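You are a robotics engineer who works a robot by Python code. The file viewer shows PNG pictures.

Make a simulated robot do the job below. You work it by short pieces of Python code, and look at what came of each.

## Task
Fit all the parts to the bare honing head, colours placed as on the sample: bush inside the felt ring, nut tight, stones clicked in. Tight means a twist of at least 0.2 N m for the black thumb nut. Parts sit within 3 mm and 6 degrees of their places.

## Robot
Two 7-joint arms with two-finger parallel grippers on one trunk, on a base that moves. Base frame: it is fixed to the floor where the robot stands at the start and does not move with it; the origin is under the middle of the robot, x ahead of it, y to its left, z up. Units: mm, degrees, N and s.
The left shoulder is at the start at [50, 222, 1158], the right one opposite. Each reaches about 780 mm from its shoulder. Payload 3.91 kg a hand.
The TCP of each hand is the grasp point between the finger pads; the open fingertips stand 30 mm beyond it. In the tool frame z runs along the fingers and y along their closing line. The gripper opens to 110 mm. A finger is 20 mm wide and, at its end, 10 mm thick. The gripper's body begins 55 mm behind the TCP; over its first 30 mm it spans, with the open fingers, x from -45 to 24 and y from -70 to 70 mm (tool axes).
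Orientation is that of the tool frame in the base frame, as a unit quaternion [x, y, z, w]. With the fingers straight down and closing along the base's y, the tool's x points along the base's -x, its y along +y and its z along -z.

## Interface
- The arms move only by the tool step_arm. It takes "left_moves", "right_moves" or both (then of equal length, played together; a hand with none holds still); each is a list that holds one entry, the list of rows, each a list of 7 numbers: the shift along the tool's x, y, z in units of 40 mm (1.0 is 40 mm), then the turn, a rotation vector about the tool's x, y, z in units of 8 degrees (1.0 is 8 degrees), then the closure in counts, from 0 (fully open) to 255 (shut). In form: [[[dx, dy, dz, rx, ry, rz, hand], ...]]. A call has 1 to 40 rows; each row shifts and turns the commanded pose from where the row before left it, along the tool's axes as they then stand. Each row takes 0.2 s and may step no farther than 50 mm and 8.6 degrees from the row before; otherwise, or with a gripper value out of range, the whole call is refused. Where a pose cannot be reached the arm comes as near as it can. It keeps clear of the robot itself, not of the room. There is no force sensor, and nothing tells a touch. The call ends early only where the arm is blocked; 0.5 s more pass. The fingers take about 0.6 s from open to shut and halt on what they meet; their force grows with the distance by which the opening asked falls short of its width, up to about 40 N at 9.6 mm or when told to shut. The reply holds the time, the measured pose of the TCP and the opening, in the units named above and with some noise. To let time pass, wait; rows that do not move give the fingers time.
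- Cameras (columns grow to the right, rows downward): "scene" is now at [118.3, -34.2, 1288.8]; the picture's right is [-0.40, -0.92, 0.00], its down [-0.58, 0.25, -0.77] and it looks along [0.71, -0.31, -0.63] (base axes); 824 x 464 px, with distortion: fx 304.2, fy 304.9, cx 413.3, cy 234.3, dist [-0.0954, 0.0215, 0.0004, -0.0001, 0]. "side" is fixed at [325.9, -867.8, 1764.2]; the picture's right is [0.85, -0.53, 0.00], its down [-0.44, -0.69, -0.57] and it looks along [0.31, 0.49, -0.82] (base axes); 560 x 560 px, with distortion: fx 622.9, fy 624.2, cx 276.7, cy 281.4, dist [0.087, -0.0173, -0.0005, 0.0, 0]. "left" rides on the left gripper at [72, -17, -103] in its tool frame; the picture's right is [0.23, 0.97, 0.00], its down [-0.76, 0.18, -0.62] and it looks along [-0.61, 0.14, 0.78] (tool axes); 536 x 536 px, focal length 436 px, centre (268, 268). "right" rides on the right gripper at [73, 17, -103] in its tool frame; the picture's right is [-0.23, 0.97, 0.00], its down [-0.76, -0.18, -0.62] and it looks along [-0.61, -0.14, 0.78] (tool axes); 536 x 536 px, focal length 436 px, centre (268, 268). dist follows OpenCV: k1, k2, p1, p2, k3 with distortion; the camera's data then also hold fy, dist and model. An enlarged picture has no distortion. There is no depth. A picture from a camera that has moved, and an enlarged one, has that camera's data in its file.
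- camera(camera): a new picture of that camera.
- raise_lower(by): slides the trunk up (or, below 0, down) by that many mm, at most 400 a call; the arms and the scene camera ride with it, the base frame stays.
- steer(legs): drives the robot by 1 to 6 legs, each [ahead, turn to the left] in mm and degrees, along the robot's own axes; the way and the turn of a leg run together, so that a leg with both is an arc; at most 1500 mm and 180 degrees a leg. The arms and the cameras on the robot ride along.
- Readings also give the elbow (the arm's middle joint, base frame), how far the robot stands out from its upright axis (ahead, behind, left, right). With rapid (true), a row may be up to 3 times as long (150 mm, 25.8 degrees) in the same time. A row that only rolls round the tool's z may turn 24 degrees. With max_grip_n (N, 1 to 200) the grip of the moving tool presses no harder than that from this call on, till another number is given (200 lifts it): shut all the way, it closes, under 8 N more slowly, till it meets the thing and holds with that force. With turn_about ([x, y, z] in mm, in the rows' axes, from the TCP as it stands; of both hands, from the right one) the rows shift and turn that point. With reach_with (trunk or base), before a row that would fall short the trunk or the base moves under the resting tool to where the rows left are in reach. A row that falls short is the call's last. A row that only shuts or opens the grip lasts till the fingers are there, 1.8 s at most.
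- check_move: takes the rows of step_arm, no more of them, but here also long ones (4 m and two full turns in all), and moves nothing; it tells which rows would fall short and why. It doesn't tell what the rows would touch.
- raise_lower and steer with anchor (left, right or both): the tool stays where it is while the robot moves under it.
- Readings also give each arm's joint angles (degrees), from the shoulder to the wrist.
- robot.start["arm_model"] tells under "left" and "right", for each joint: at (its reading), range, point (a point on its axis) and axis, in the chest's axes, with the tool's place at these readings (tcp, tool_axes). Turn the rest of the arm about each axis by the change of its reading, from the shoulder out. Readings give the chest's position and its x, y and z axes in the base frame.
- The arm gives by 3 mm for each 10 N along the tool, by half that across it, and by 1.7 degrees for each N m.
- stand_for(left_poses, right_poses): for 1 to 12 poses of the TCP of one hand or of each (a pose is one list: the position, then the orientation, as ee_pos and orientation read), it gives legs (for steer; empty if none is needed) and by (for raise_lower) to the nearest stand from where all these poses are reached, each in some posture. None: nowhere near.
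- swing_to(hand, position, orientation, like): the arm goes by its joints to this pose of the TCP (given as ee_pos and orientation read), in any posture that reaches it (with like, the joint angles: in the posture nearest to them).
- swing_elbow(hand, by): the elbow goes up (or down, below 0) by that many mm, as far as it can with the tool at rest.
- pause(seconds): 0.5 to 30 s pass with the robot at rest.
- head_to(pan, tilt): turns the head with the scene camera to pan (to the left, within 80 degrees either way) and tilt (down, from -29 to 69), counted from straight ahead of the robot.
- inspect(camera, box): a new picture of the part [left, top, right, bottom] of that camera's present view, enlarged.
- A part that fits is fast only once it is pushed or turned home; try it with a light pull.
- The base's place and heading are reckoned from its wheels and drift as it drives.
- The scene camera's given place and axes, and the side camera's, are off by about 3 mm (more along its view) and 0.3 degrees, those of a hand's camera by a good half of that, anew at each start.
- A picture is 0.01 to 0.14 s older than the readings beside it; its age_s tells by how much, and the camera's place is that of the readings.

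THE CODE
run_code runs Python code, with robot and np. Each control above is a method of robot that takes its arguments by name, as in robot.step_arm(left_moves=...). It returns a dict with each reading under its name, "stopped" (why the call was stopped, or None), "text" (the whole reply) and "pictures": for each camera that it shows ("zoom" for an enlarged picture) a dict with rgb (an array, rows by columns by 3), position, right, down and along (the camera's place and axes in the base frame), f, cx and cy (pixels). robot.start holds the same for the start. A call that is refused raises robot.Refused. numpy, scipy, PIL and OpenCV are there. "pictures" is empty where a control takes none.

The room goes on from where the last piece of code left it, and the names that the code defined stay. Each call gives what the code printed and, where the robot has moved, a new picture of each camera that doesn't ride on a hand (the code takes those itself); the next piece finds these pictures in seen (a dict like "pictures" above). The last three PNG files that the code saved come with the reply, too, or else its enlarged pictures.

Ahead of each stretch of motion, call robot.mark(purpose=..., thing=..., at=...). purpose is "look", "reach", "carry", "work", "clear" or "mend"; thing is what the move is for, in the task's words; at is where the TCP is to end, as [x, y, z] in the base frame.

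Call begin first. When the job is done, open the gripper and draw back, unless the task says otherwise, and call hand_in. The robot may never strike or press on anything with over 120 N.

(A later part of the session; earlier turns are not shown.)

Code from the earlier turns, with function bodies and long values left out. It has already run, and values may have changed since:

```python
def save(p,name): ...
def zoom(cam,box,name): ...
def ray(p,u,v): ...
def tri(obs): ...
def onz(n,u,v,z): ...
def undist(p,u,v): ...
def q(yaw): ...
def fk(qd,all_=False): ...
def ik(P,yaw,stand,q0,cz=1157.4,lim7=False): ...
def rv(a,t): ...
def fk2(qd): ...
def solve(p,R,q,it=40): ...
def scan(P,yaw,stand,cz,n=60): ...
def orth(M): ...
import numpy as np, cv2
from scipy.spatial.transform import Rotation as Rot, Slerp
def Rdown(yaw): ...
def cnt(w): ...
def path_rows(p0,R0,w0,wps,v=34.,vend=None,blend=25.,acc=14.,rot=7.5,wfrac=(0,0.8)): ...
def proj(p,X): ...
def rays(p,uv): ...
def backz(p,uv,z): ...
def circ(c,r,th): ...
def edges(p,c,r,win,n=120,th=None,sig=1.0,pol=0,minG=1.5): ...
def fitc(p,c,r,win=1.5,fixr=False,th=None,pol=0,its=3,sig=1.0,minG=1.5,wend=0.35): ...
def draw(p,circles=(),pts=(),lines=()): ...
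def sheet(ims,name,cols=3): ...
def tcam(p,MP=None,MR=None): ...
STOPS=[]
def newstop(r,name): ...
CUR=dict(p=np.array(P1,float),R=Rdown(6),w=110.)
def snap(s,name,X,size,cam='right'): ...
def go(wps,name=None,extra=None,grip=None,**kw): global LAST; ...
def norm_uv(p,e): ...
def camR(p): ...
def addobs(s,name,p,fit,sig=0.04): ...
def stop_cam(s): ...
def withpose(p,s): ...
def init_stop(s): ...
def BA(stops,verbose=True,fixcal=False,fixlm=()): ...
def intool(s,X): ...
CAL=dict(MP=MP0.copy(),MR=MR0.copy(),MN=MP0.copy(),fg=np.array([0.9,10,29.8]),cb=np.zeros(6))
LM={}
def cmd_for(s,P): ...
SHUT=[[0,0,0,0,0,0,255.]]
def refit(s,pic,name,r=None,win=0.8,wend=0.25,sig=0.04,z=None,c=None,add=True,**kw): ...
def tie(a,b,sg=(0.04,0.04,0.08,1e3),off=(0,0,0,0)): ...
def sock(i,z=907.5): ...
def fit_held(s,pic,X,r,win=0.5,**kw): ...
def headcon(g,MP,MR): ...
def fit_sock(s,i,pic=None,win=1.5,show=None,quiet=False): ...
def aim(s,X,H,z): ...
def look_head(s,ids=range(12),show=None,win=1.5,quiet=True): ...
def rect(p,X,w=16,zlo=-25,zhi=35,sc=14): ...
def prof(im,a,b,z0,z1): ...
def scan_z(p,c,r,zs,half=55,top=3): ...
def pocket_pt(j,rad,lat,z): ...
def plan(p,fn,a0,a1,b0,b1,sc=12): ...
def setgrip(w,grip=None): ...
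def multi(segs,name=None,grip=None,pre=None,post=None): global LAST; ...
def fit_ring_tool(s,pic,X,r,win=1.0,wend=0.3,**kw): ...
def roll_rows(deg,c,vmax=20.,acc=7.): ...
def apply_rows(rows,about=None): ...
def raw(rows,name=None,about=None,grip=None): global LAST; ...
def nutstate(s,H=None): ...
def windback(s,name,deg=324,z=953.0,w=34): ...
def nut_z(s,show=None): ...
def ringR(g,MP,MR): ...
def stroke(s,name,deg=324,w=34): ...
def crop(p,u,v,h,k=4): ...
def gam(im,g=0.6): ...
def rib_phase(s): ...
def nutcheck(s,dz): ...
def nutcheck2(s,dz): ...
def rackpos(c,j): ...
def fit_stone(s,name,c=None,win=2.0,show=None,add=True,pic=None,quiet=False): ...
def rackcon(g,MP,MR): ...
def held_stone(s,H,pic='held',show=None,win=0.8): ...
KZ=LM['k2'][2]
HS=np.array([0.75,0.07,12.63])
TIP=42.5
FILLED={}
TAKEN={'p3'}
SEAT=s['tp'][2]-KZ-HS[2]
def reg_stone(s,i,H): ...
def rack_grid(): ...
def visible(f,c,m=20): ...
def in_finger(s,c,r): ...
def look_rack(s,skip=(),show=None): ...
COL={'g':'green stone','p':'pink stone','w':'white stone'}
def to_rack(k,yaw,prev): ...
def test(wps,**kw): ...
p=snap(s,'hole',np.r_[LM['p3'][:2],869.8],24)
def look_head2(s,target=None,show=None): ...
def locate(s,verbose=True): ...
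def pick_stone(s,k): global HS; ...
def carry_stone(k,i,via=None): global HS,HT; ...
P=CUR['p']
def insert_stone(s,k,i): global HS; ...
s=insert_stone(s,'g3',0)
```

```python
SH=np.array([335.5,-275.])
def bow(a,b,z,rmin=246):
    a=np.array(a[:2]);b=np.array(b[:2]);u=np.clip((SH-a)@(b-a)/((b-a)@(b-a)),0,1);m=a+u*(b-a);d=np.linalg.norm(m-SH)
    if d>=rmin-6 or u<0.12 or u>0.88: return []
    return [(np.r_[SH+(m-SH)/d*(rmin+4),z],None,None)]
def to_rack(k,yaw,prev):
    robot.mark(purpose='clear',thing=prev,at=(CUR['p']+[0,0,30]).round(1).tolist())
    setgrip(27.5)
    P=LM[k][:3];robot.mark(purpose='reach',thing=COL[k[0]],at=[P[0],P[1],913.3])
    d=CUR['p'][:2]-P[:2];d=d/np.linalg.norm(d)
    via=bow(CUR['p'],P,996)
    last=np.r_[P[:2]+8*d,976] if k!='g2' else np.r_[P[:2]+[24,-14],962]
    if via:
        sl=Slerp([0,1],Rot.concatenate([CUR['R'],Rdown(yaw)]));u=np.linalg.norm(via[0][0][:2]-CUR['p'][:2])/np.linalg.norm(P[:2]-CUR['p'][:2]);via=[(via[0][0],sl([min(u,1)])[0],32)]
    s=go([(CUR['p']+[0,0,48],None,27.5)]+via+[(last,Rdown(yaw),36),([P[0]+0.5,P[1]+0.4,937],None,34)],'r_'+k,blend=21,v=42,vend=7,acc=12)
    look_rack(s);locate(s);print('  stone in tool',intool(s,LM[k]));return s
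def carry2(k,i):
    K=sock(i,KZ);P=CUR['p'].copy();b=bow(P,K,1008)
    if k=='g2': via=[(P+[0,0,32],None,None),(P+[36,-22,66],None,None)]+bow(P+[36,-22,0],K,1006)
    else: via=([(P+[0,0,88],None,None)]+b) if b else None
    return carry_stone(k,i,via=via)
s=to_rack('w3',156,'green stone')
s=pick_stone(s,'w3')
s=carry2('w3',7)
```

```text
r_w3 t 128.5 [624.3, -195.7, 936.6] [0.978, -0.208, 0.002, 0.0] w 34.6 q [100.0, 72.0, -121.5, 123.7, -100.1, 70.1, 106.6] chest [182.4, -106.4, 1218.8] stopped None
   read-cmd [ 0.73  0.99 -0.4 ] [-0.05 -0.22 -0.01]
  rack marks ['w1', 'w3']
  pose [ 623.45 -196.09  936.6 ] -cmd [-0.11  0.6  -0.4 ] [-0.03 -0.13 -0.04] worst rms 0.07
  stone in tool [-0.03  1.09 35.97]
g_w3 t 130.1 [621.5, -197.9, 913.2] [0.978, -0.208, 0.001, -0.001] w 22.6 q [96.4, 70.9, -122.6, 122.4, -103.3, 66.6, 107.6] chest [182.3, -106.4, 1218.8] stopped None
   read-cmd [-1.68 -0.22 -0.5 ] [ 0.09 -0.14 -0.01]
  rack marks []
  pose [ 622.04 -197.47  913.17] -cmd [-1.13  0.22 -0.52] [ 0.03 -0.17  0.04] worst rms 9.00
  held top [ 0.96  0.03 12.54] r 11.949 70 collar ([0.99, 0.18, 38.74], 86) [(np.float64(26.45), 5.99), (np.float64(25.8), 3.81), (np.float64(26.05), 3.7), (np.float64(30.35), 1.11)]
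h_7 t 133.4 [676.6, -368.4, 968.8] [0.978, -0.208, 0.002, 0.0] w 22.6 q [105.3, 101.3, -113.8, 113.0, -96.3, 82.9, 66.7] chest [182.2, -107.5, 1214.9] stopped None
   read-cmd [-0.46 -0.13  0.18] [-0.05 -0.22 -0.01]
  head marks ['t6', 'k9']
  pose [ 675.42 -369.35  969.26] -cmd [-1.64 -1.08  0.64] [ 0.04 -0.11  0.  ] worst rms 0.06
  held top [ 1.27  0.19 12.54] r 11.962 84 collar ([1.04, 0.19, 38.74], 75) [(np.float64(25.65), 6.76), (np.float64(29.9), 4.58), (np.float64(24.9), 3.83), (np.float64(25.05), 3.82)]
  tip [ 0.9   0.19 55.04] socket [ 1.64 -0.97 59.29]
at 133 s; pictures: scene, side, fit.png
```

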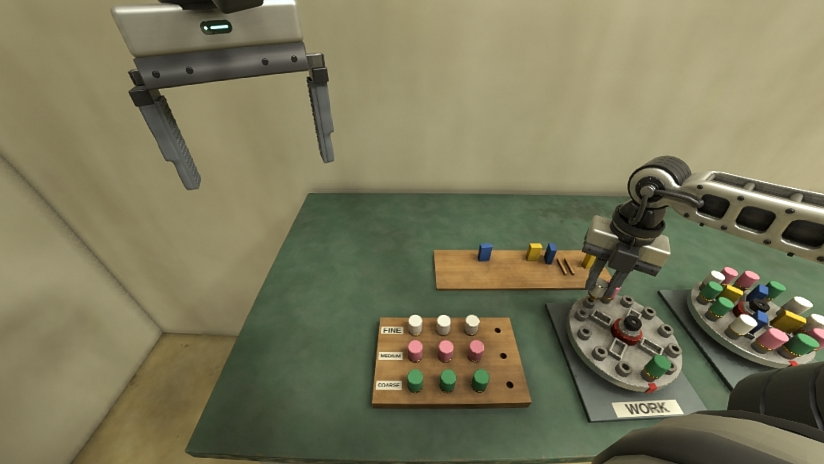

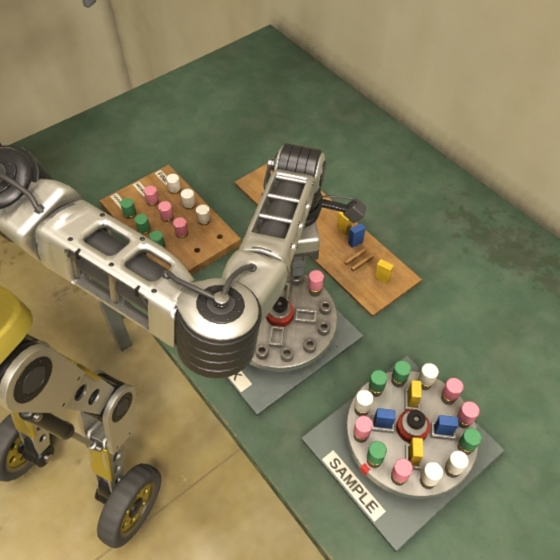

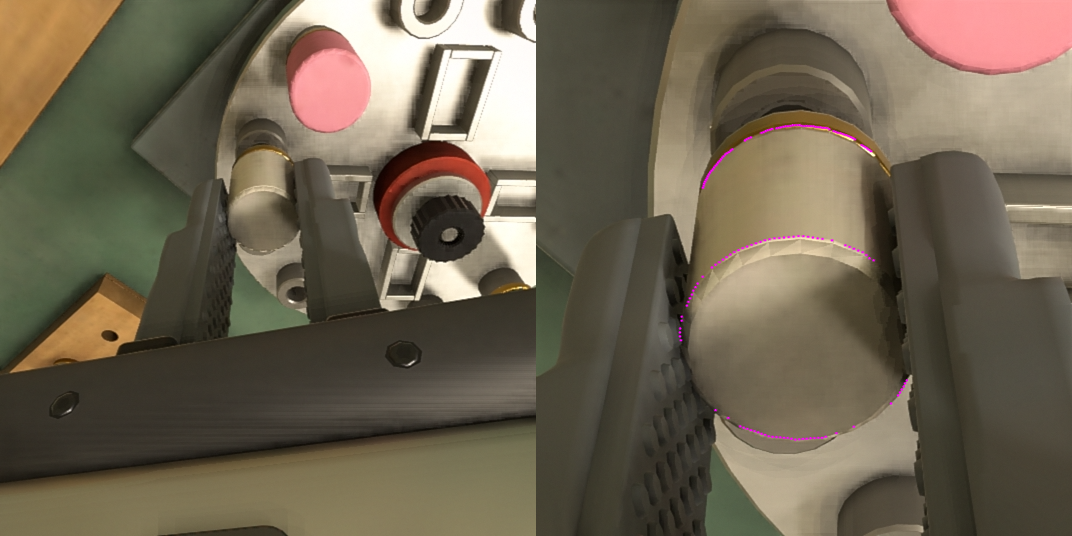

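```python
def target_arc(s,i,pic='held',show=None):
    p=withpose(s['pics'][pic],s);K=sock(i,KZ);d=p['position']-K;a0=np.arctan2(d[1],d[0])
    a=fitc(p,K,LM['k2'][3],win=0.5,wend=0.3,fixr=True,th=a0+np.radians(np.linspace(-62,62,80)),pol=-1,its=2,minG=0.8)
    if a is None: print('  no target arc');return None
    print('  target rim off model (tool)',s['tR'].T@(a['c']-K),a['n'],round(a['rms'],3))
    if show is not None: show.append(draw(p,pts=[a['e']]))
    return a
ims_=[];target_arc(s,7,show=ims_)
for x in STOPS:
    if x['name'] in('f4','h_0'): print(x['name']);target_arc(x,6 if x['name']=='f4' else 0,show=ims_)
# centre stack as landmarks, from the last stop on the nut
e16=[x for x in STOPS if x['name']=='e16'][0]
p=withpose(snap(s,'stud',LM['stud'][:3],30),s);a=fitc(p,LM['stud'][:3],2.98,win=0.6,pol=-1);print('stud',a['c']-LM['stud'][:3],a['r'],a['n']);ims_.append(draw(p,pts=[a['e']]))
sheet(ims_,'fit.png',2)
```

```text
no target arc
f4
  target rim off model (tool) [ 0.02 -0.01  0.  ] 44 0.048
h_0
  target rim off model (tool) [-0.38 -0.26  0.  ] 19 0.059
stud [0.12 0.04 0.  ] 2.9796314840510405 120
at 133 s; pictures: fit.png
```

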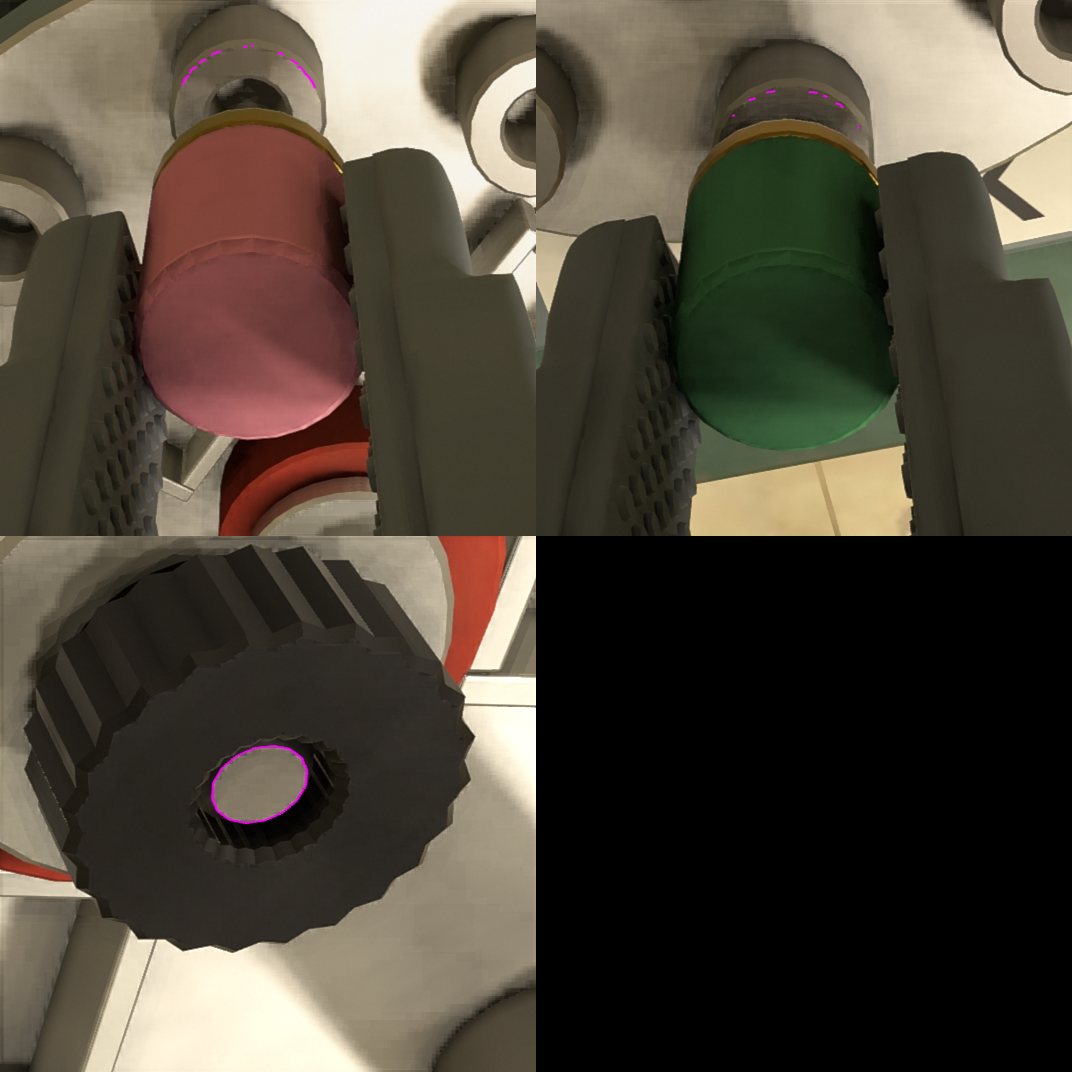

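```python
_lh=look_head2
def look_head2(s,target=None,show=None):
    ok=_lh(s,target,show);f=withpose(s['full'],s)
    if visible(f,LM['stud'][:3],10) and in_finger(s,LM['stud'],3)<0.05:
        if len(ok)>=1: locate(s,False)
        p=withpose(snap(s,'stud',LM['stud'][:3],30),s)
        a=fitc(p,LM['stud'][:3],2.98,win=0.9,pol=-1,fixr=True)
        if a: a=fitc(p,a['c'],2.98,win=0.3,wend=0.3,pol=-1,its=2)
        if a and a['n']>90 and abs(a['r']-2.98)<0.08: addobs(s,'stud',p,a,0.035);ok.append('stud');print('  + stud',(a['c']-LM['stud'][:3])[:2])
    return ok
def held_stone(s,H,pic='held',show=None,win=0.8):
    q=tcam(s['pics'][pic],CAL['MP'],CAL['MR']);r=LM['p3'][3]
    th=np.r_[np.radians(np.linspace(-75,55,60)),np.radians(np.linspace(125,240,60))]
    best=None
    for dx in ((0,) if win<0.6 else (-1.5,-0.75,0,0.75,1.5)):
        a=fitc(q,np.array(H)+[dx,0,0],r,win=min(win,0.6),wend=0.25,fixr=True,th=th,its=3)
        if a is None: continue
        X=backz(q,a['e'],H[2]);near=((X[:,0]-a['c'][0])>6).sum();far=((X[:,0]-a['c'][0])<-6).sum()
        sc_=a['n']+min(near,far)-300*a['rms']-40*abs(a['c'][1])
        if best is None or sc_>best[0]: best=(sc_,a)
    a=best[1];a2=fitc(q,a['c'],r,win=0.25,wend=0.25,th=th,its=2)
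    b=fitc(q,a['c']+[0,0,26.1],r,win=0.25,wend=0.2,fixr=True,th=np.radians(np.linspace(-55,55,90)),its=2)
    print('  held top',a['c'],'r',a2 and round(a2['r'],3),a['n'],'collar',b and (b['c'].round(2).tolist(),b['n']))
    if show is not None: show.append(draw(q,pts=[a['e']]+([b['e']] if b else [])))
    return a['c'],(b['c'] if b else None)
p=withpose(s['pics']['stud'],s);addobs(s,'stud',p,fitc(p,LM['stud'][:3],2.98,win=0.6,pol=-1),0.035);locate(s)
g=[x for x in STOPS if x['name']=='g_w3'][0]
HS,b=held_stone(g,np.array([0,0,12.62]),win=1.6);print(held_stone(s,HS,win=0.35))
HT=np.array([1.0,0.12,HS[2]+TIP]);print(intool(s,sock(7,KZ)))
```

```text
pose [ 675.48 -369.35  969.42] -cmd [-1.58 -1.08  0.8 ] [-0.02 -0.12 -0.01] worst rms 0.06
  held top [ 0.9   0.03 12.62] r 11.956 80 collar ([1.0, 0.17, 38.72], 85)
  held top [ 0.91  0.04 12.62] r 11.952 90 collar ([1.02, 0.18, 38.72], 84)
(array([ 0.91,  0.04, 12.62]), array([ 1.02,  0.18, 38.72]))
[ 1.55 -1.   59.45]
at 133 s; pictures: none, as the robot has not moved
```

```python
def carry_stone(k,i,via=None):
    global HS,HT
    K=sock(i,KZ);robot.mark(purpose='carry',thing=COL[k[0]],at=[K[0],K[1],KZ+HS[2]+SEAT])
    t=np.r_[K[:2]-CUR['R'].apply(HS)[:2]+[0.7,0.5],KZ+HS[2]+TIP+3.6]
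    d=CUR['p'][:2]-K[:2];d/=np.linalg.norm(d)
    wps=(via if via is not None else [(CUR['p']+[0,0,88],None,None)])+[(t+np.r_[7*d,42],None,None),(t,None,None)]
    s=go(wps,'h_%d'%i,blend=38 if via is None else 22,v=42,vend=5,acc=9)
    ims_=[];ok=look_head2(s,target=i);locate(s)
    snap(s,'held',s['tp']+s['tR']@(HS+[0,0,18]),60);H0=HS;HS,b=held_stone(s,HS,show=ims_,win=0.4)
    HT=np.r_[(0.4*HS+0.6*b)[:2],HS[2]+TIP] if b is not None else HS+[0,0,TIP]
    print('  tip',HT,'socket',intool(s,K));sheet([s['full']['rgb']]+ims_,'fit.png')
    s['good']=len(ok)>=2 and s['res']<0.13 and b is not None and np.linalg.norm((b-HS)[:2])<0.3 and np.linalg.norm(HS-H0)<0.25
    print('  good',s['good'])
    return s
s=insert_stone(s,'w3',7)
```

```text
correction [  0.97   0.8  -10.24]
  entered, lag -0.8
p_7 t 135.9 [677.8, -368.0, 953.8] [0.978, -0.208, 0.001, 0.002] w 22.6 q [103.2, 99.8, -115.7, 111.7, -97.0, 79.3, 67.1] chest [180.8, -107.4, 1213.8] stopped None
   read-cmd [-0.23 -0.52  5.92] [-0.25 -0.06 -0.01]
  head marks ['k5', 't6', 'k8']
  + stud [0.01 0.01]
  pose [ 676.44 -368.44  953.45] -cmd [-1.59 -0.96  5.57] [-0.26 -0.06 -0.06] worst rms 0.05
  held top [ 1.22  0.21 12.62] r 11.957 83 collar ([1.02, 0.18, 38.72], 77)
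  seat error -0.23 press N 18.6
Traceback (most recent call last):
  File "code81", line 16, in <module>
    s=insert_stone(s,'w3',7)
  File "code77", line 15, in insert_stone
    assert abs(z1-zs)<0.6 and np.linalg.norm(H1-HS)<0.3,'not seated'
           ^^^^^^^^^^^^^^^^^^^^^^^^^^^^^^^^^^^^^^^^^^^^
AssertionError: not seated
at 136 s; pictures: scene, side, 574_zoom.png, 575_zoom.png, 576_zoom.png
```

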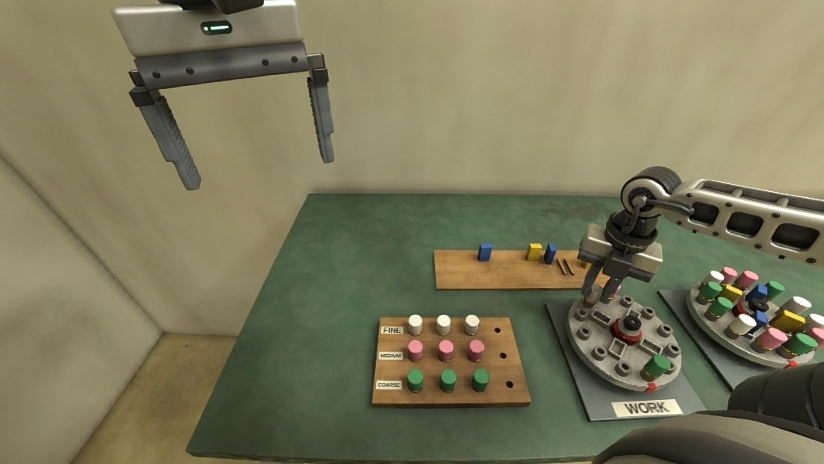

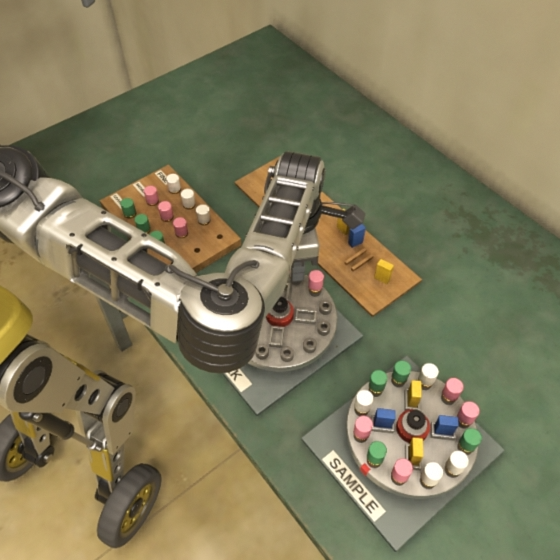

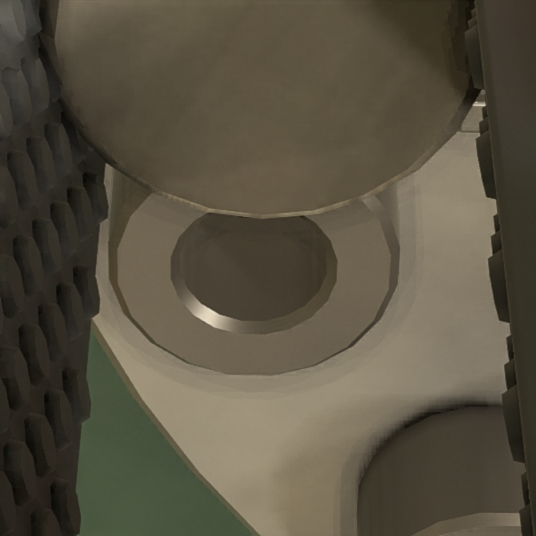

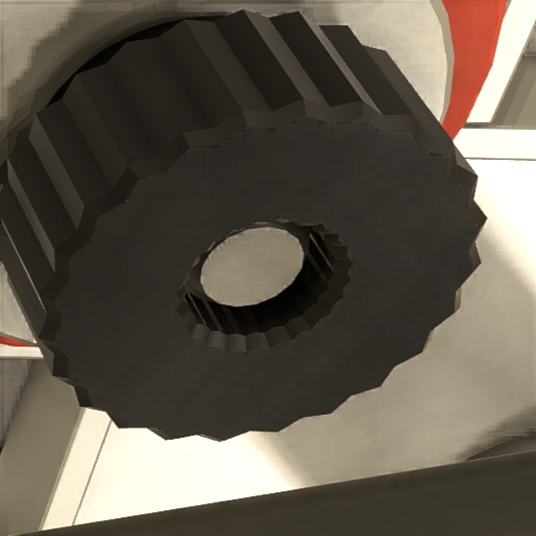

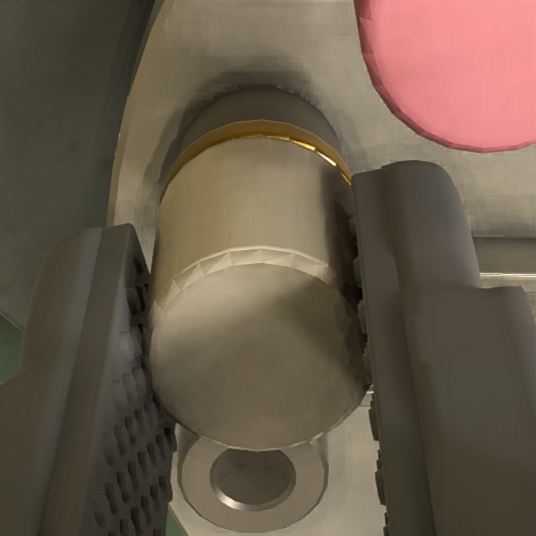

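```python
def collar(s,B):
    q=tcam(s['pics']['held'],CAL['MP'],CAL['MR'])
    b=fitc(q,B,LM['p3'][3],win=0.25,wend=0.2,fixr=True,th=np.radians(np.linspace(-55,55,90)),its=2)
    return (b['c'],b['n']) if b else (np.array(B)+9,0)
def reg_stone(i): LM['t%d'%i]=np.r_[sock(i,KZ+31.08),LM['p3'][3]];FILLED[i]=True
def pull_stone(s,i,B):
    z1=s['tp'][2]
    s=go([([CUR['p'][0],CUR['p'][1],z1+2.2],None,None)],'u_%d'%i,v=5,acc=3);s['contact']=True
    look_head2(s,target=i);locate(s);p=snap(s,'held',s['tp']+s['tR']@(HS+[0,0,18]),60);B2,n=collar(s,B)
    print('  rise',round(s['tp'][2]-z1,2),'slip',B2-B,n)
    sheet([s['full']['rgb'],p['rgb']],'fit.png')
    assert s['tp'][2]-z1<0.4 and np.linalg.norm(B2-B)<0.2,'came up'
    reg_stone(i);return s
def insert_stone(s,k,i):
    K=sock(i,KZ);zs=KZ+HS[2]+SEAT;B,n=collar(s,np.r_[HT[:2],HS[2]+26.1])
    robot.mark(purpose='work',thing=COL[k[0]],at=[K[0],K[1],zs])
    t=aim(s,K,HT,zs+5.5);dz=t[2]-(zs+5.5);print('  correction',t-CUR['p'])
    assert np.linalg.norm((t-CUR['p'])[:2])<2.6,'large correction'
    gap=intool(s,K)[2]-HT[2];assert gap>0.8,'gap'
    r=multi([([([t[0],t[1],CUR['p'][2]-(gap-1.5)*0.8],None,None)],dict(acc=3)),([(t,None,None)],dict(v=5,acc=3))])
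    lag=r['right_ee_pos'][2]-(zs+5.5);print('  entered, lag',round(lag,1))
    assert lag<3.0,'not entered'
    s=go([([t[0],t[1],zs-5.0+dz],None,None)],'p_%d'%i,v=6,acc=3);s['contact']=True
    look_head2(s,target=i);locate(s);p=snap(s,'held',s['tp']+s['tR']@(HS+[0,0,18]),60);B1,n=collar(s,B)
    sheet([s['full']['rgb'],p['rgb']],'fit.png')
    z1=s['tp'][2];print('  seat error',round(z1-zs,2),'press N',round((z1-CUR['p'][2])/0.3,1),'slip',B1-B,n)
    assert abs(z1-zs)<0.7 and np.linalg.norm(B1-B)<0.25,'not seated'
    return pull_stone(s,i,B1)
s=STOPS[-1]
s=pull_stone(s,7,np.array([1.02,0.18,38.72]))
```

```text
u_7 t 136.8 [677.8, -368.0, 953.8] [0.978, -0.208, 0.0, 0.002] w 22.6 q [103.1, 100.1, -115.3, 112.1, -97.0, 79.6, 67.2] chest [182.3, -107.4, 1214.9] stopped None
   read-cmd [-0.23 -0.52 -1.85] [-0.22  0.05 -0.01]
  head marks ['k5', 't6', 'k8']
  + stud [ 0.02 -0.  ]
  pose [ 676.49 -368.5   953.44] -cmd [-1.53 -1.02 -2.21] [-0.19  0.03 -0.07] worst rms 0.05
  rise -0.01 slip [-0.02 -0.02  0.  ] 87
at 137 s; pictures: scene, side, fit.png
```

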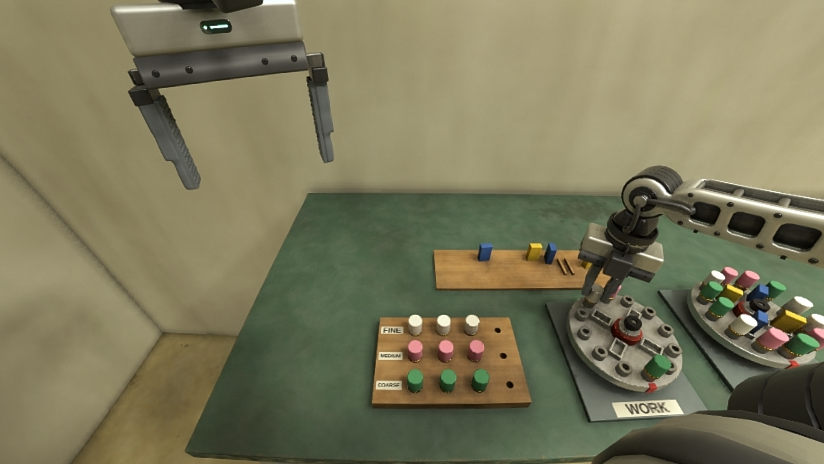

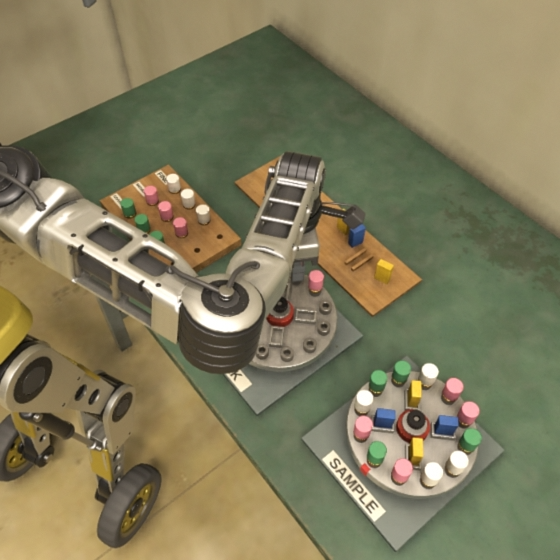

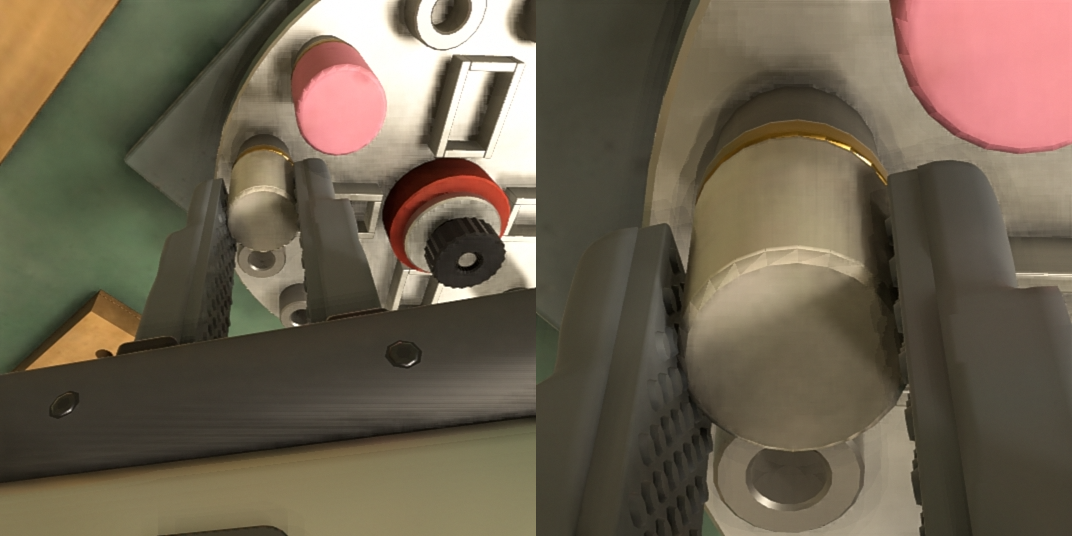

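```python
def pick_stone(s,k):
    global HS
    t=cmd_for(s,[*LM[k][:2],913.3])
    s=go([(t+[0,0,13],None,32),(t,None,30)],'g_'+k,extra=SHUT,grip=200,blend=4,v=14,acc=6);CUR['w']=0;s['contact']=True
    ok=look_rack(s,skip=[k]);locate(s);TAKEN.add(k)
    z=s['tp'][2] if len(ok)>=2 else 0.35*s['tp'][2]+0.65*913.2
    HS=np.array([0,0,z-LM[k][2]]);snap(s,'held',s['tp']+s['tR']@(HS+[0,0,14]),52)
    HS,b=held_stone(s,HS,win=1.6)
    assert 21.8<s['r']['right_width']<23.3,'width'
    return s
PREV=['white stone']
def cycle(k,i,yaw):
    s=to_rack(k,yaw,PREV[0]);PREV[0]=COL[k[0]]
    assert np.linalg.norm(intool(s,LM[k])[:2])<3 and s['res']<0.2,'rack pose'
    s=pick_stone(s,k);s=carry2(k,i)
    if not s['good']: print('not inserted: look first');return s
    return insert_stone(s,k,i)
s=cycle('p2',5,216)
```

```text
r_p2 t 140.7 [566.3, -154.2, 936.1] [0.951, 0.309, 0.0, -0.001] w 35.2 q [93.8, 64.2, -115.1, 131.9, -103.6, 72.9, 63.3] chest [182.2, -107.1, 1215.2] stopped None
   read-cmd [-2.17 -1.79 -0.9 ] [0.11 0.04 0.  ]
  rack marks ['g1', 'g2', 'p1', 'p2', 'w2']
  pose [ 567.16 -153.8   936.72] -cmd [-1.3  -1.39 -0.28] [ 0.03 -0.   -0.04] worst rms 0.11
  stone in tool [ 1.22 -0.32 36.1 ]
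g_p2 t 142.4 [568.6, -150.7, 913.2] [0.951, 0.309, 0.0, -0.001] w 22.5 q [90.8, 62.3, -117.4, 129.6, -107.5, 69.5, 64.4] chest [182.2, -106.6, 1218.4] stopped None
   read-cmd [-0.67  0.72 -0.38] [0.11 0.04 0.  ]
  rack marks ['g1', 'p1', 'w2']
  pose [ 567.59 -152.04  913.35] -cmd [-1.68 -0.62 -0.23] [-0.05  0.02  0.01] worst rms 0.05
  held top [-0.46  0.05 12.72] r 11.926 100 collar ([-0.5, 0.04, 38.82], 87)
h_5 t 146.1 [685.7, -444.4, 969.8] [0.951, 0.309, 0.0, -0.001] w 22.5 q [106.5, 107.6, -112.0, 103.9, -96.3, 85.1, -8.6] chest [182.3, -106.8, 1214.8] stopped None
   read-cmd [-0.94 -0.57  1.  ] [0.11 0.04 0.  ]
  head marks ['k3', 't6', 't7', 'k11']
  + stud [ 0.03 -0.01]
  pose [ 685.71 -444.02  969.85] -cmd [-0.93 -0.19  1.05] [-0.01  0.01  0.02] worst rms 0.06
  held top [-0.4   0.07 12.72] r 11.911 105 collar ([-0.48, 0.03, 38.82], 72)
  tip [-0.45  0.05 55.22] socket [-0.44  0.44 59.87]
  good True
  correction [  0.24  -0.32 -10.57]
  entered, lag -0.3
p_5 t 148.4 [686.3, -444.8, 953.2] [0.951, 0.309, 0.0, 0.0] w 22.5 q [105.0, 106.8, -114.3, 102.8, -96.5, 81.3, -8.6] chest [179.8, -106.4, 1214.3] stopped None
   read-cmd [-0.58 -0.65  5.47] [-0. -0.  0.]
  head marks ['t6']
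  pose [ 685.76 -444.29  953.49] -cmd [-1.12 -0.15  5.75] [ 0.02 -0.01  0.08] worst rms 0.05
  seat error -0.29 press N 19.2 slip [-0.   -0.01  0.  ] 79
u_5 t 149.4 [686.4, -444.9, 953.2] [0.951, 0.309, 0.0, -0.001] w 22.5 q [104.7, 107.0, -113.8, 103.2, -96.5, 81.5, -8.5] chest [183.7, -106.7, 1213.9] stopped None
   read-cmd [-0.48 -0.75 -2.49] [0.11 0.04 0.  ]
  head marks ['t6']
  pose [ 685.89 -444.38  953.59] -cmd [-0.99 -0.24 -2.1 ] [0.11 0.05 0.1 ] worst rms 0.05
  rise 0.1 slip [-0.    0.01  0.  ] 80
at 149 s; pictures: scene, side, fit.png
```

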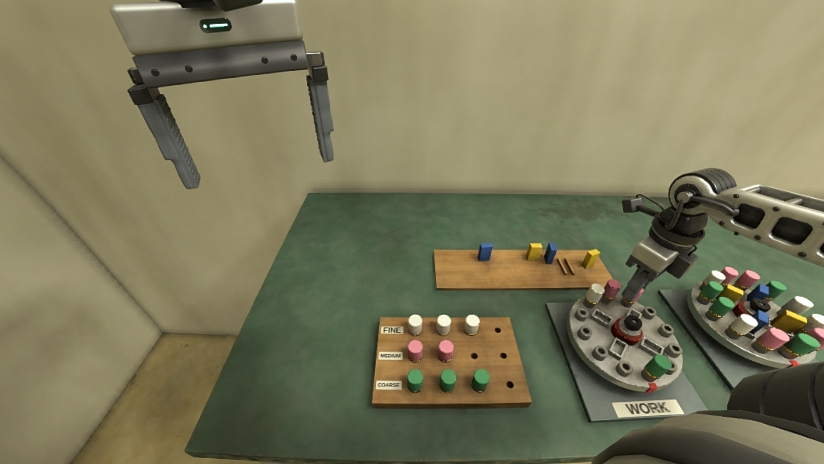

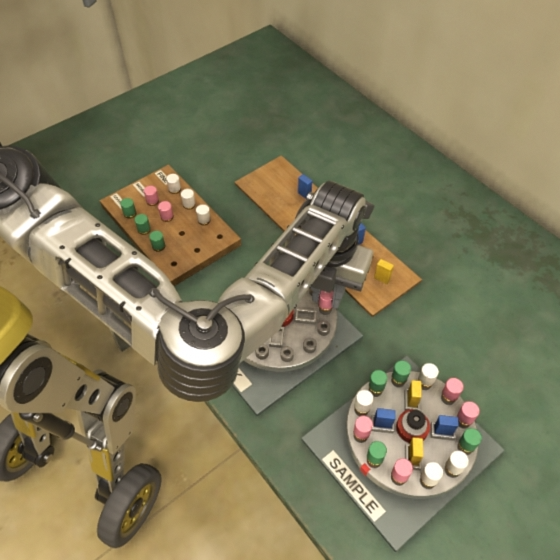

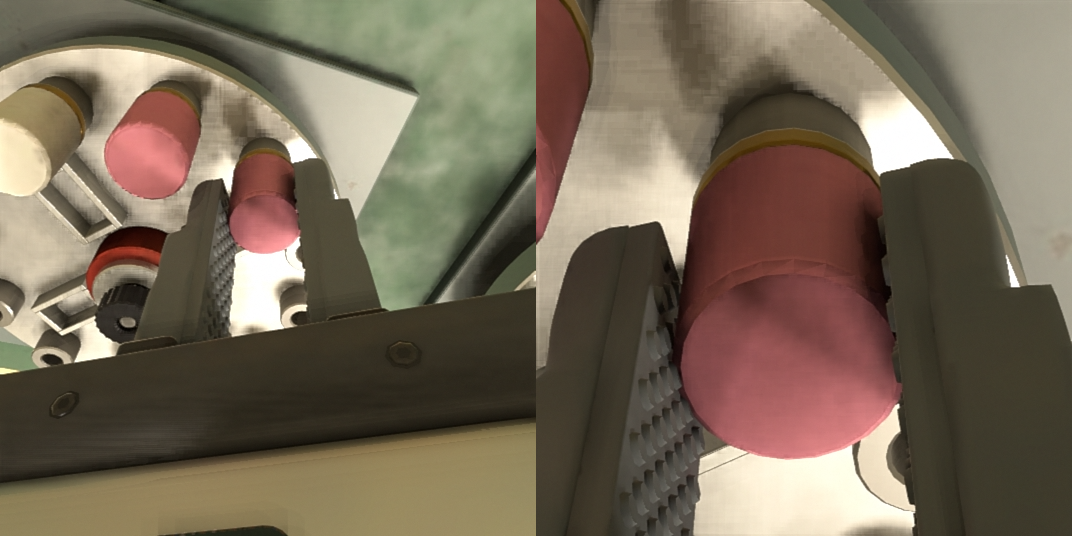

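```python
s=cycle('p1',1,156)
```

```text
r_p1 t 153.8 [562.7, -104.8, 935.3] [0.978, -0.208, 0.001, -0.001] w 35.5 q [95.7, 52.2, -115.8, 127.4, -100.8, 71.0, 130.2] chest [182.1, -106.4, 1212.4] stopped None
   read-cmd [-0.4  -2.15 -1.7 ] [ 0.09 -0.14 -0.01]
  rack marks ['g2', 'p1', 'w0', 'w1']
  pose [ 562.22 -103.97  935.42] -cmd [-0.88 -1.32 -1.58] [ 0.08 -0.21 -0.01] worst rms 0.13
  stone in tool [-0.13 -0.9  34.79]
g_p1 t 155.4 [561.4, -101.4, 913.5] [0.978, -0.207, 0.001, -0.001] w 22.4 q [92.5, 50.8, -116.9, 125.6, -104.1, 69.0, 131.0] chest [182.1, -106.4, 1212.4] stopped None
   read-cmd [-2.08  0.32 -1.38] [ 0.09 -0.14  0.1 ]
  rack marks ['g2', 'w0', 'w1']
  pose [ 561.75 -101.79  913.68] -cmd [-1.72 -0.06 -1.21] [ 0.12 -0.21  0.03] worst rms 0.16
  held top [ 1.25  0.01 13.05] r 11.929 92 collar ([1.17, 0.03, 39.15], 76)
h_1 t 159.5 [554.0, -460.0, 968.0] [0.978, -0.208, 0.001, -0.001] w 22.4 q [101.9, 134.6, -107.3, 128.2, -101.9, 88.1, 48.9] chest [181.9, -107.6, 1216.8] stopped None
   read-cmd [-0.3  -2.21 -1.12] [ 0.09 -0.14 -0.01]
  head marks ['k2', 'k10', 'k11']
  + stud [ 0.03 -0.07]
  pose [ 553.41 -460.29  968.1 ] -cmd [-0.89 -2.5  -1.02] [ 0.11 -0.14 -0.01] worst rms 0.07
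  held top [ 1.3  -0.01 13.05] r 11.938 81 collar ([1.27, -0.02, 39.15], 39)
  tip [ 1.28 -0.02 55.55] socket [ 0.53 -1.74 58.13]
  good True
  correction [ 0.02  1.88 -8.5 ]
  entered, lag 0.9
p_1 t 161.9 [553.7, -458.8, 953.7] [0.978, -0.208, 0.002, 0.0] w 22.4 q [101.5, 134.0, -109.6, 128.0, -103.4, 86.0, 49.7] chest [180.5, -105.6, 1212.7] stopped None
   read-cmd [-0.62 -2.89  3.57] [-0.05 -0.22 -0.01]
  head marks ['k2', 'k10', 'k11']
  + stud [-0.   -0.06]
  pose [ 553.4  -458.13  953.96] -cmd [-0.92 -2.21  3.83] [-0.06 -0.22 -0.05] worst rms 0.05
  seat error -0.15 press N 12.8 slip [-0.05  0.01  0.  ] 63
u_1 t 162.8 [553.7, -458.8, 953.7] [0.978, -0.208, 0.001, 0.0] w 22.4 q [101.2, 134.1, -109.3, 128.2, -103.2, 86.0, 49.9] chest [182.2, -106.7, 1213.3] stopped None
   read-cmd [-0.62 -2.89 -2.46] [-0.02 -0.11 -0.01]
  head marks ['k2', 'k10', 'k11']
  + stud [ 0.01 -0.1 ]
  pose [ 553.43 -458.12  953.97] -cmd [-0.88 -2.21 -2.19] [-0.07 -0.18 -0.07] worst rms 0.05
  rise 0.01 slip [ 0.01 -0.03  0.  ] 57
at 163 s; pictures: scene, side, fit.png
```

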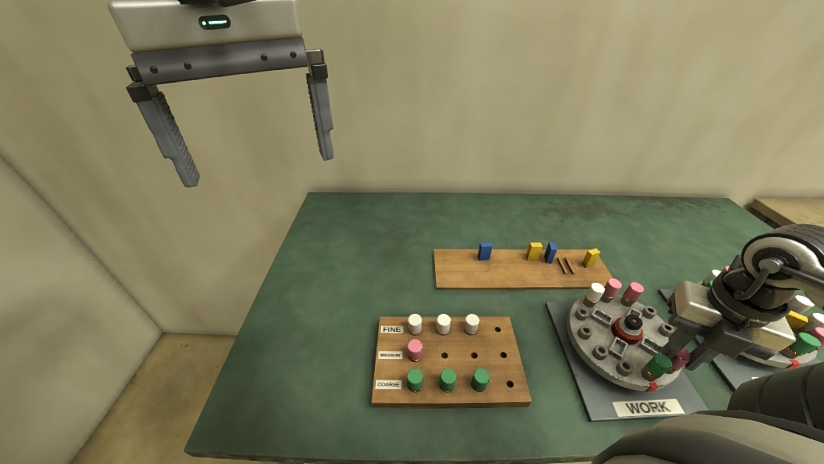

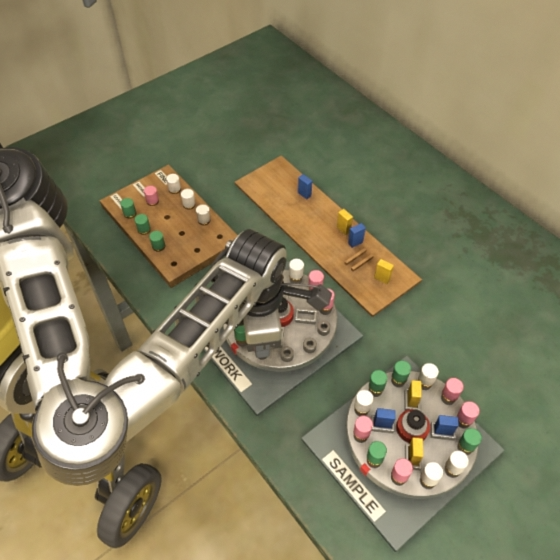

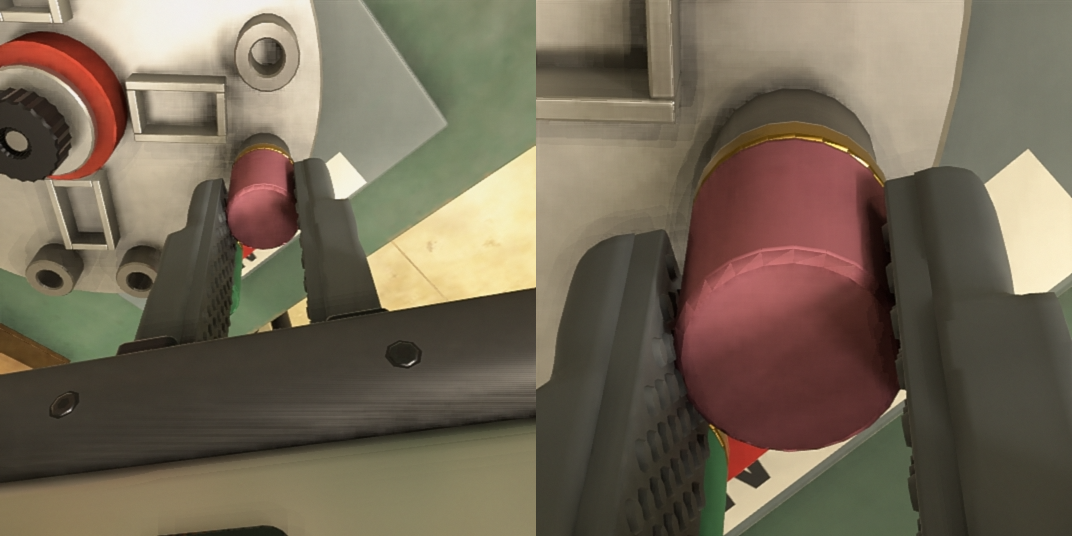

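```python
def bias():
    L=[x['tp']-x['cmd'][0] for x in STOPS if x['name'][:2] in('r_','h_','g_') and 'tp' in x][-6:]
    return np.r_[np.mean(L,0)[:2],0]
def to_rack(k,yaw,prev):
    robot.mark(purpose='clear',thing=prev,at=(CUR['p']+[0,0,30]).round(1).tolist())
    setgrip(27.5)
    P=LM[k][:3];robot.mark(purpose='reach',thing=COL[k[0]],at=[P[0],P[1],913.3]);P=P-bias()
    d=CUR['p'][:2]-P[:2];d=d/np.linalg.norm(d)
    via=bow(CUR['p'],P,996)
    last=np.r_[P[:2]+8*d,976] if k!='g2' else np.r_[P[:2]+[22,-14],962]
    if via:
        sl=Slerp([0,1],Rot.concatenate([CUR['R'],Rdown(yaw)]));u=np.linalg.norm(via[0][0][:2]-CUR['p'][:2])/np.linalg.norm(P[:2]-CUR['p'][:2]);via=[(via[0][0],sl([min(u,1)])[0],32)]
    s=go([(CUR['p']+[0,0,48],None,27.5)]+via+[(last,Rdown(yaw),36),([P[0],P[1],937.5],None,34)],'r_'+k,blend=21,v=42,vend=7,acc=12)
    look_rack(s);locate(s);print('  stone in tool',intool(s,LM[k]));return s
def carry_stone(k,i,via=None):
    global HS,HT
    K=sock(i,KZ);robot.mark(purpose='carry',thing=COL[k[0]],at=[K[0],K[1],KZ+HS[2]+SEAT])
    t=np.r_[K[:2]-CUR['R'].apply(HS)[:2],KZ+HS[2]+TIP+3.8]-bias()
    d=CUR['p'][:2]-K[:2];d/=np.linalg.norm(d)
    wps=(via if via is not None else [(CUR['p']+[0,0,88],None,None)])+[(t+np.r_[7*d,42],None,None),(t,None,None)]
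    s=go(wps,'h_%d'%i,blend=38 if via is None else 22,v=42,vend=5,acc=9)
    ims_=[];ok=look_head2(s,target=i);locate(s)
    snap(s,'held',s['tp']+s['tR']@(HS+[0,0,18]),60);H0=HS;HS,b=held_stone(s,HS,show=ims_,win=0.4)
    HT=np.r_[(0.4*HS+0.6*b)[:2],HS[2]+TIP] if b is not None else HS+[0,0,TIP]
    print('  tip',HT,'socket',intool(s,K));sheet([s['full']['rgb']]+ims_,'fit.png')
    s['good']=len(ok)>=2 and s['res']<0.13 and b is not None and np.linalg.norm((b-HS)[:2])<0.3 and np.linalg.norm(HS-H0)<0.25
    print('  good',s['good'])
    return s
def pull_stone(s,i,B,ez=0.):
    z1=s['tp'][2]
    s=go([([CUR['p'][0],CUR['p'][1],z1+2.2-min(ez,0)],None,None)],'u_%d'%i,v=5,acc=3);s['contact']=True
    look_head2(s,target=i);locate(s);p=snap(s,'held',s['tp']+s['tR']@(HS+[0,0,18]),60);B2,n=collar(s,B)
    print('  rise',round(s['tp'][2]-z1,2),'slip',B2-B,n)
    sheet([s['full']['rgb'],p['rgb']],'fit.png')
    assert s['tp'][2]-z1<0.4 and np.linalg.norm(B2-B)<0.2,'came up'
    reg_stone(i);return s
def insert_stone(s,k,i):
    K=sock(i,KZ);zs=KZ+HS[2]+SEAT;B,n=collar(s,np.r_[HT[:2],HS[2]+26.1])
    robot.mark(purpose='work',thing=COL[k[0]],at=[K[0],K[1],zs])
    t=aim(s,K,HT,zs+5.5);dz=t[2]-(zs+5.5);print('  correction',t-CUR['p'])
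    assert np.linalg.norm((t-CUR['p'])[:2])<2.6,'large correction'
    gap=intool(s,K)[2]-HT[2];assert gap>0.8,'gap'
    r=multi([([([t[0],t[1],CUR['p'][2]-(gap-1.5)*0.8],None,None)],dict(acc=3)),([(t,None,None)],dict(v=5,acc=3))])
    lag=r['right_ee_pos'][2]-(zs+5.5);ez=0.5*(-dz+(r['right_ee_pos'][2]-t[2]));print('  entered, lag',round(lag,1),'z offset',round(ez,1))
    assert lag<3.0,'not entered'
    s=go([([t[0],t[1],zs-5.2-ez],None,None)],'p_%d'%i,v=6,acc=3);s['contact']=True
    look_head2(s,target=i);locate(s);p=snap(s,'held',s['tp']+s['tR']@(HS+[0,0,18]),60);B1,n=collar(s,B)
    sheet([s['full']['rgb'],p['rgb']],'fit.png')
    z1=s['tp'][2];print('  seat error',round(z1-zs,2),'press N',round((z1-CUR['p'][2]-ez)/0.3,1),'slip',B1-B,n)
    assert abs(z1-zs)<0.7 and np.linalg.norm(B1-B)<0.25,'not seated'
    return pull_stone(s,i,B1,ez)
print(bias())
s=cycle('p0',11,216)
```

```text
[-1.23 -1.01  0.  ]
r_p0 t 167.1 [557.3, -52.0, 935.7] [0.951, 0.308, -0.001, 0.002] w 35.3 q [92.4, 41.7, -111.1, 120.4, -98.5, 72.4, 73.7] chest [182.3, -105.1, 1214.0] stopped None
   read-cmd [-1.16  0.32 -1.8 ] [-0.25  0.04 -0.11]
  rack marks ['g0', 'p0', 'w0', 'w1']
  pose [557.54 -52.96 936.07] -cmd [-0.92 -0.63 -1.43] [-0.19  0.08 -0.12] worst rms 0.06
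  stone in tool [-0.37  0.05 35.44]
g_p0 t 168.6 [558.7, -52.5, 914.2] [0.951, 0.309, -0.001, 0.002] w 22.6 q [90.7, 40.5, -113.5, 118.9, -101.1, 69.7, 74.2] chest [183.1, -106.1, 1212.6] stopped None
   read-cmd [ 0.56  0.2  -0.53] [-0.25  0.04  0.  ]
  rack marks ['w0', 'w1']
  pose [557.54 -52.54 913.5 ] -cmd [-0.6   0.16 -1.23] [-0.18  0.11 -0.05] worst rms 0.05
  held top [-0.75  0.07 12.87] r 11.928 96 collar ([-0.75, 0.05, 38.97], 86)
h_11 t 172.6 [547.8, -382.6, 968.7] [0.951, 0.308, -0.001, 0.002] w 22.6 q [103.9, 126.2, -112.7, 138.7, -104.0, 88.9, 8.3] chest [182.7, -105.2, 1217.5] stopped None
   read-cmd [-0.31 -0.6  -0.44] [-0.25  0.04 -0.11]
  head marks ['t1', 'k10']
  + stud [0.   0.09]
  pose [ 546.96 -382.74  969.24] -cmd [-1.15 -0.73  0.1 ] [-0.12  0.09 -0.15] worst rms 0.05
  held top [-0.73  0.07 12.87] r 11.924 101 collar ([-0.73, 0.02, 38.97], 73)
  tip [-0.73  0.04 55.37] socket [-0.48  0.14 59.27]
  good True
  correction [ 0.25  0.06 -9.82]
  entered, lag 0.4 z offset 0.3
p_11 t 175.0 [547.3, -382.9, 953.7] [0.951, 0.309, 0.0, 0.001] w 22.6 q [102.8, 125.5, -116.0, 137.6, -106.6, 85.2, 8.5] chest [181.8, -106.3, 1216.0] stopped None
   read-cmd [-1.07 -0.95  5.27] [-0.11 -0.04  0.  ]
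  head marks ['t1', 'k10']
  + stud [0.   0.07]
  pose [ 547.04 -382.75  953.89] -cmd [-1.32 -0.81  5.46] [-0.12 -0.04 -0.1 ] worst rms 0.05
  seat error -0.03 press N 17.2 slip [0.02 0.02 0.  ] 75
u_11 t 176.1 [548.0, -381.0, 956.3] [0.951, 0.308, -0.001, 0.002] w 22.6 q [102.6, 125.5, -115.1, 138.1, -106.1, 85.8, 8.9] chest [182.6, -106.2, 1216.5] stopped None
   read-cmd [-0.37  0.95  0.21] [-0.25  0.04 -0.11]
  head marks ['t1', 'k10']
  + stud [0.01 0.08]
  pose [ 547.07 -382.34  956.33] -cmd [-1.3  -0.39  0.24] [-0.19  0.03 -0.16] worst rms 0.05
  rise 2.44 slip [-0.01  0.01  0.  ] 69
Traceback (most recent call last):
  File "code85", line 54, in <module>
    s=cycle('p0',11,216)
  File "code83", line 18, in cycle
    return insert_stone(s,k,i)
  File "code85", line 52, in insert_stone
    return pull_stone(s,i,B1,ez)
  File "code85", line 36, in pull_stone
    assert s['tp'][2]-z1<0.4 and np.linalg.norm(B2-B)<0.2,'came up'
           ^^^^^^^^^^^^^^^^^^^^^^^^^^^^^^^^^^^^^^^^^^^^^^
AssertionError: came up
at 176 s; pictures: scene, side, fit.png
```

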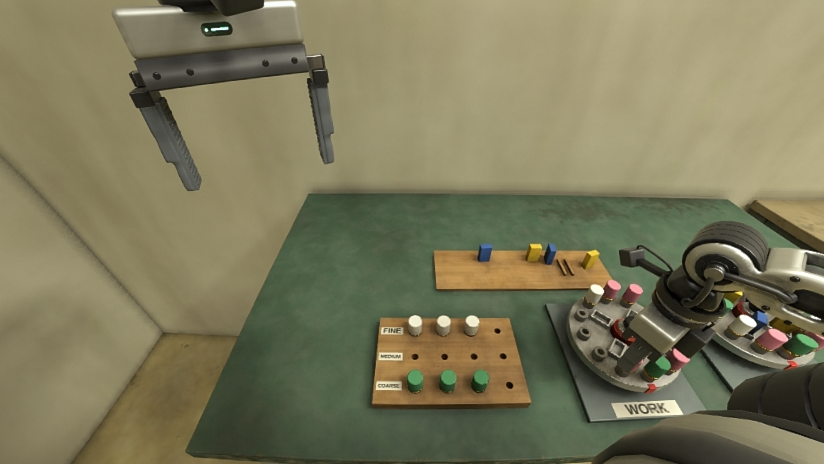

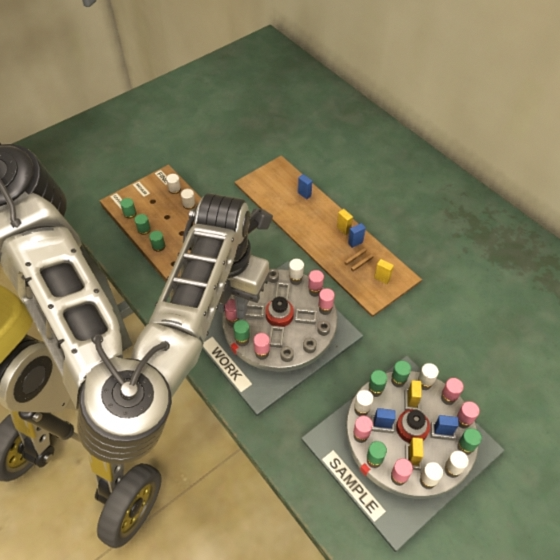

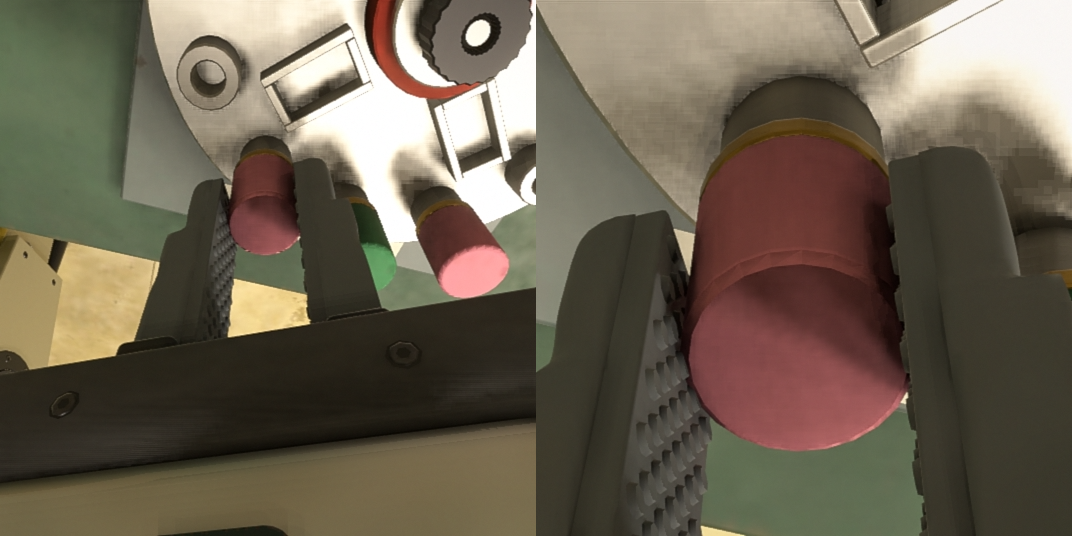

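```python
K=sock(11,KZ);s=STOPS[-1]
robot.mark(purpose='mend',thing='pink stone',at=[K[0],K[1],KZ+HS[2]+SEAT])
s=go([(CUR['p']+[0,0,12.0],None,None)],'m_11',v=8,acc=4)
ok=look_head2(s,target=11);locate(s)
ims_=[];snap(s,'held',s['tp']+s['tR']@(HS+[0,0,18]),60);HS,b=held_stone(s,HS,show=ims_,win=0.4)
HT=np.r_[(0.4*HS+0.6*b)[:2],HS[2]+TIP];print('tip',HT,'socket',intool(s,K))
sheet([s['full']['rgb']]+ims_,'fit.png')
```

```text
m_11 t 177.3 [546.5, -382.0, 968.2] [0.951, 0.309, -0.002, 0.001] w 22.6 q [103.6, 126.1, -112.8, 138.8, -104.1, 88.5, 8.4] chest [181.6, -107.2, 1214.5] stopped None
   read-cmd [-1.87 -0.05  0.11] [-0.18  0.18  0.  ]
  head marks ['t1', 'k10']
  + stud [0.01 0.08]
  pose [ 546.67 -382.01  967.71] -cmd [-1.7  -0.07 -0.37] [-0.08  0.12 -0.12] worst rms 0.05
  held top [-0.71  0.07 12.87] r 11.927 101 collar ([-0.73, 0.02, 38.97], 83)
tip [-0.72  0.04 55.37] socket [-0.67  0.95 57.74]
at 177 s; pictures: scene, side, fit.png
```

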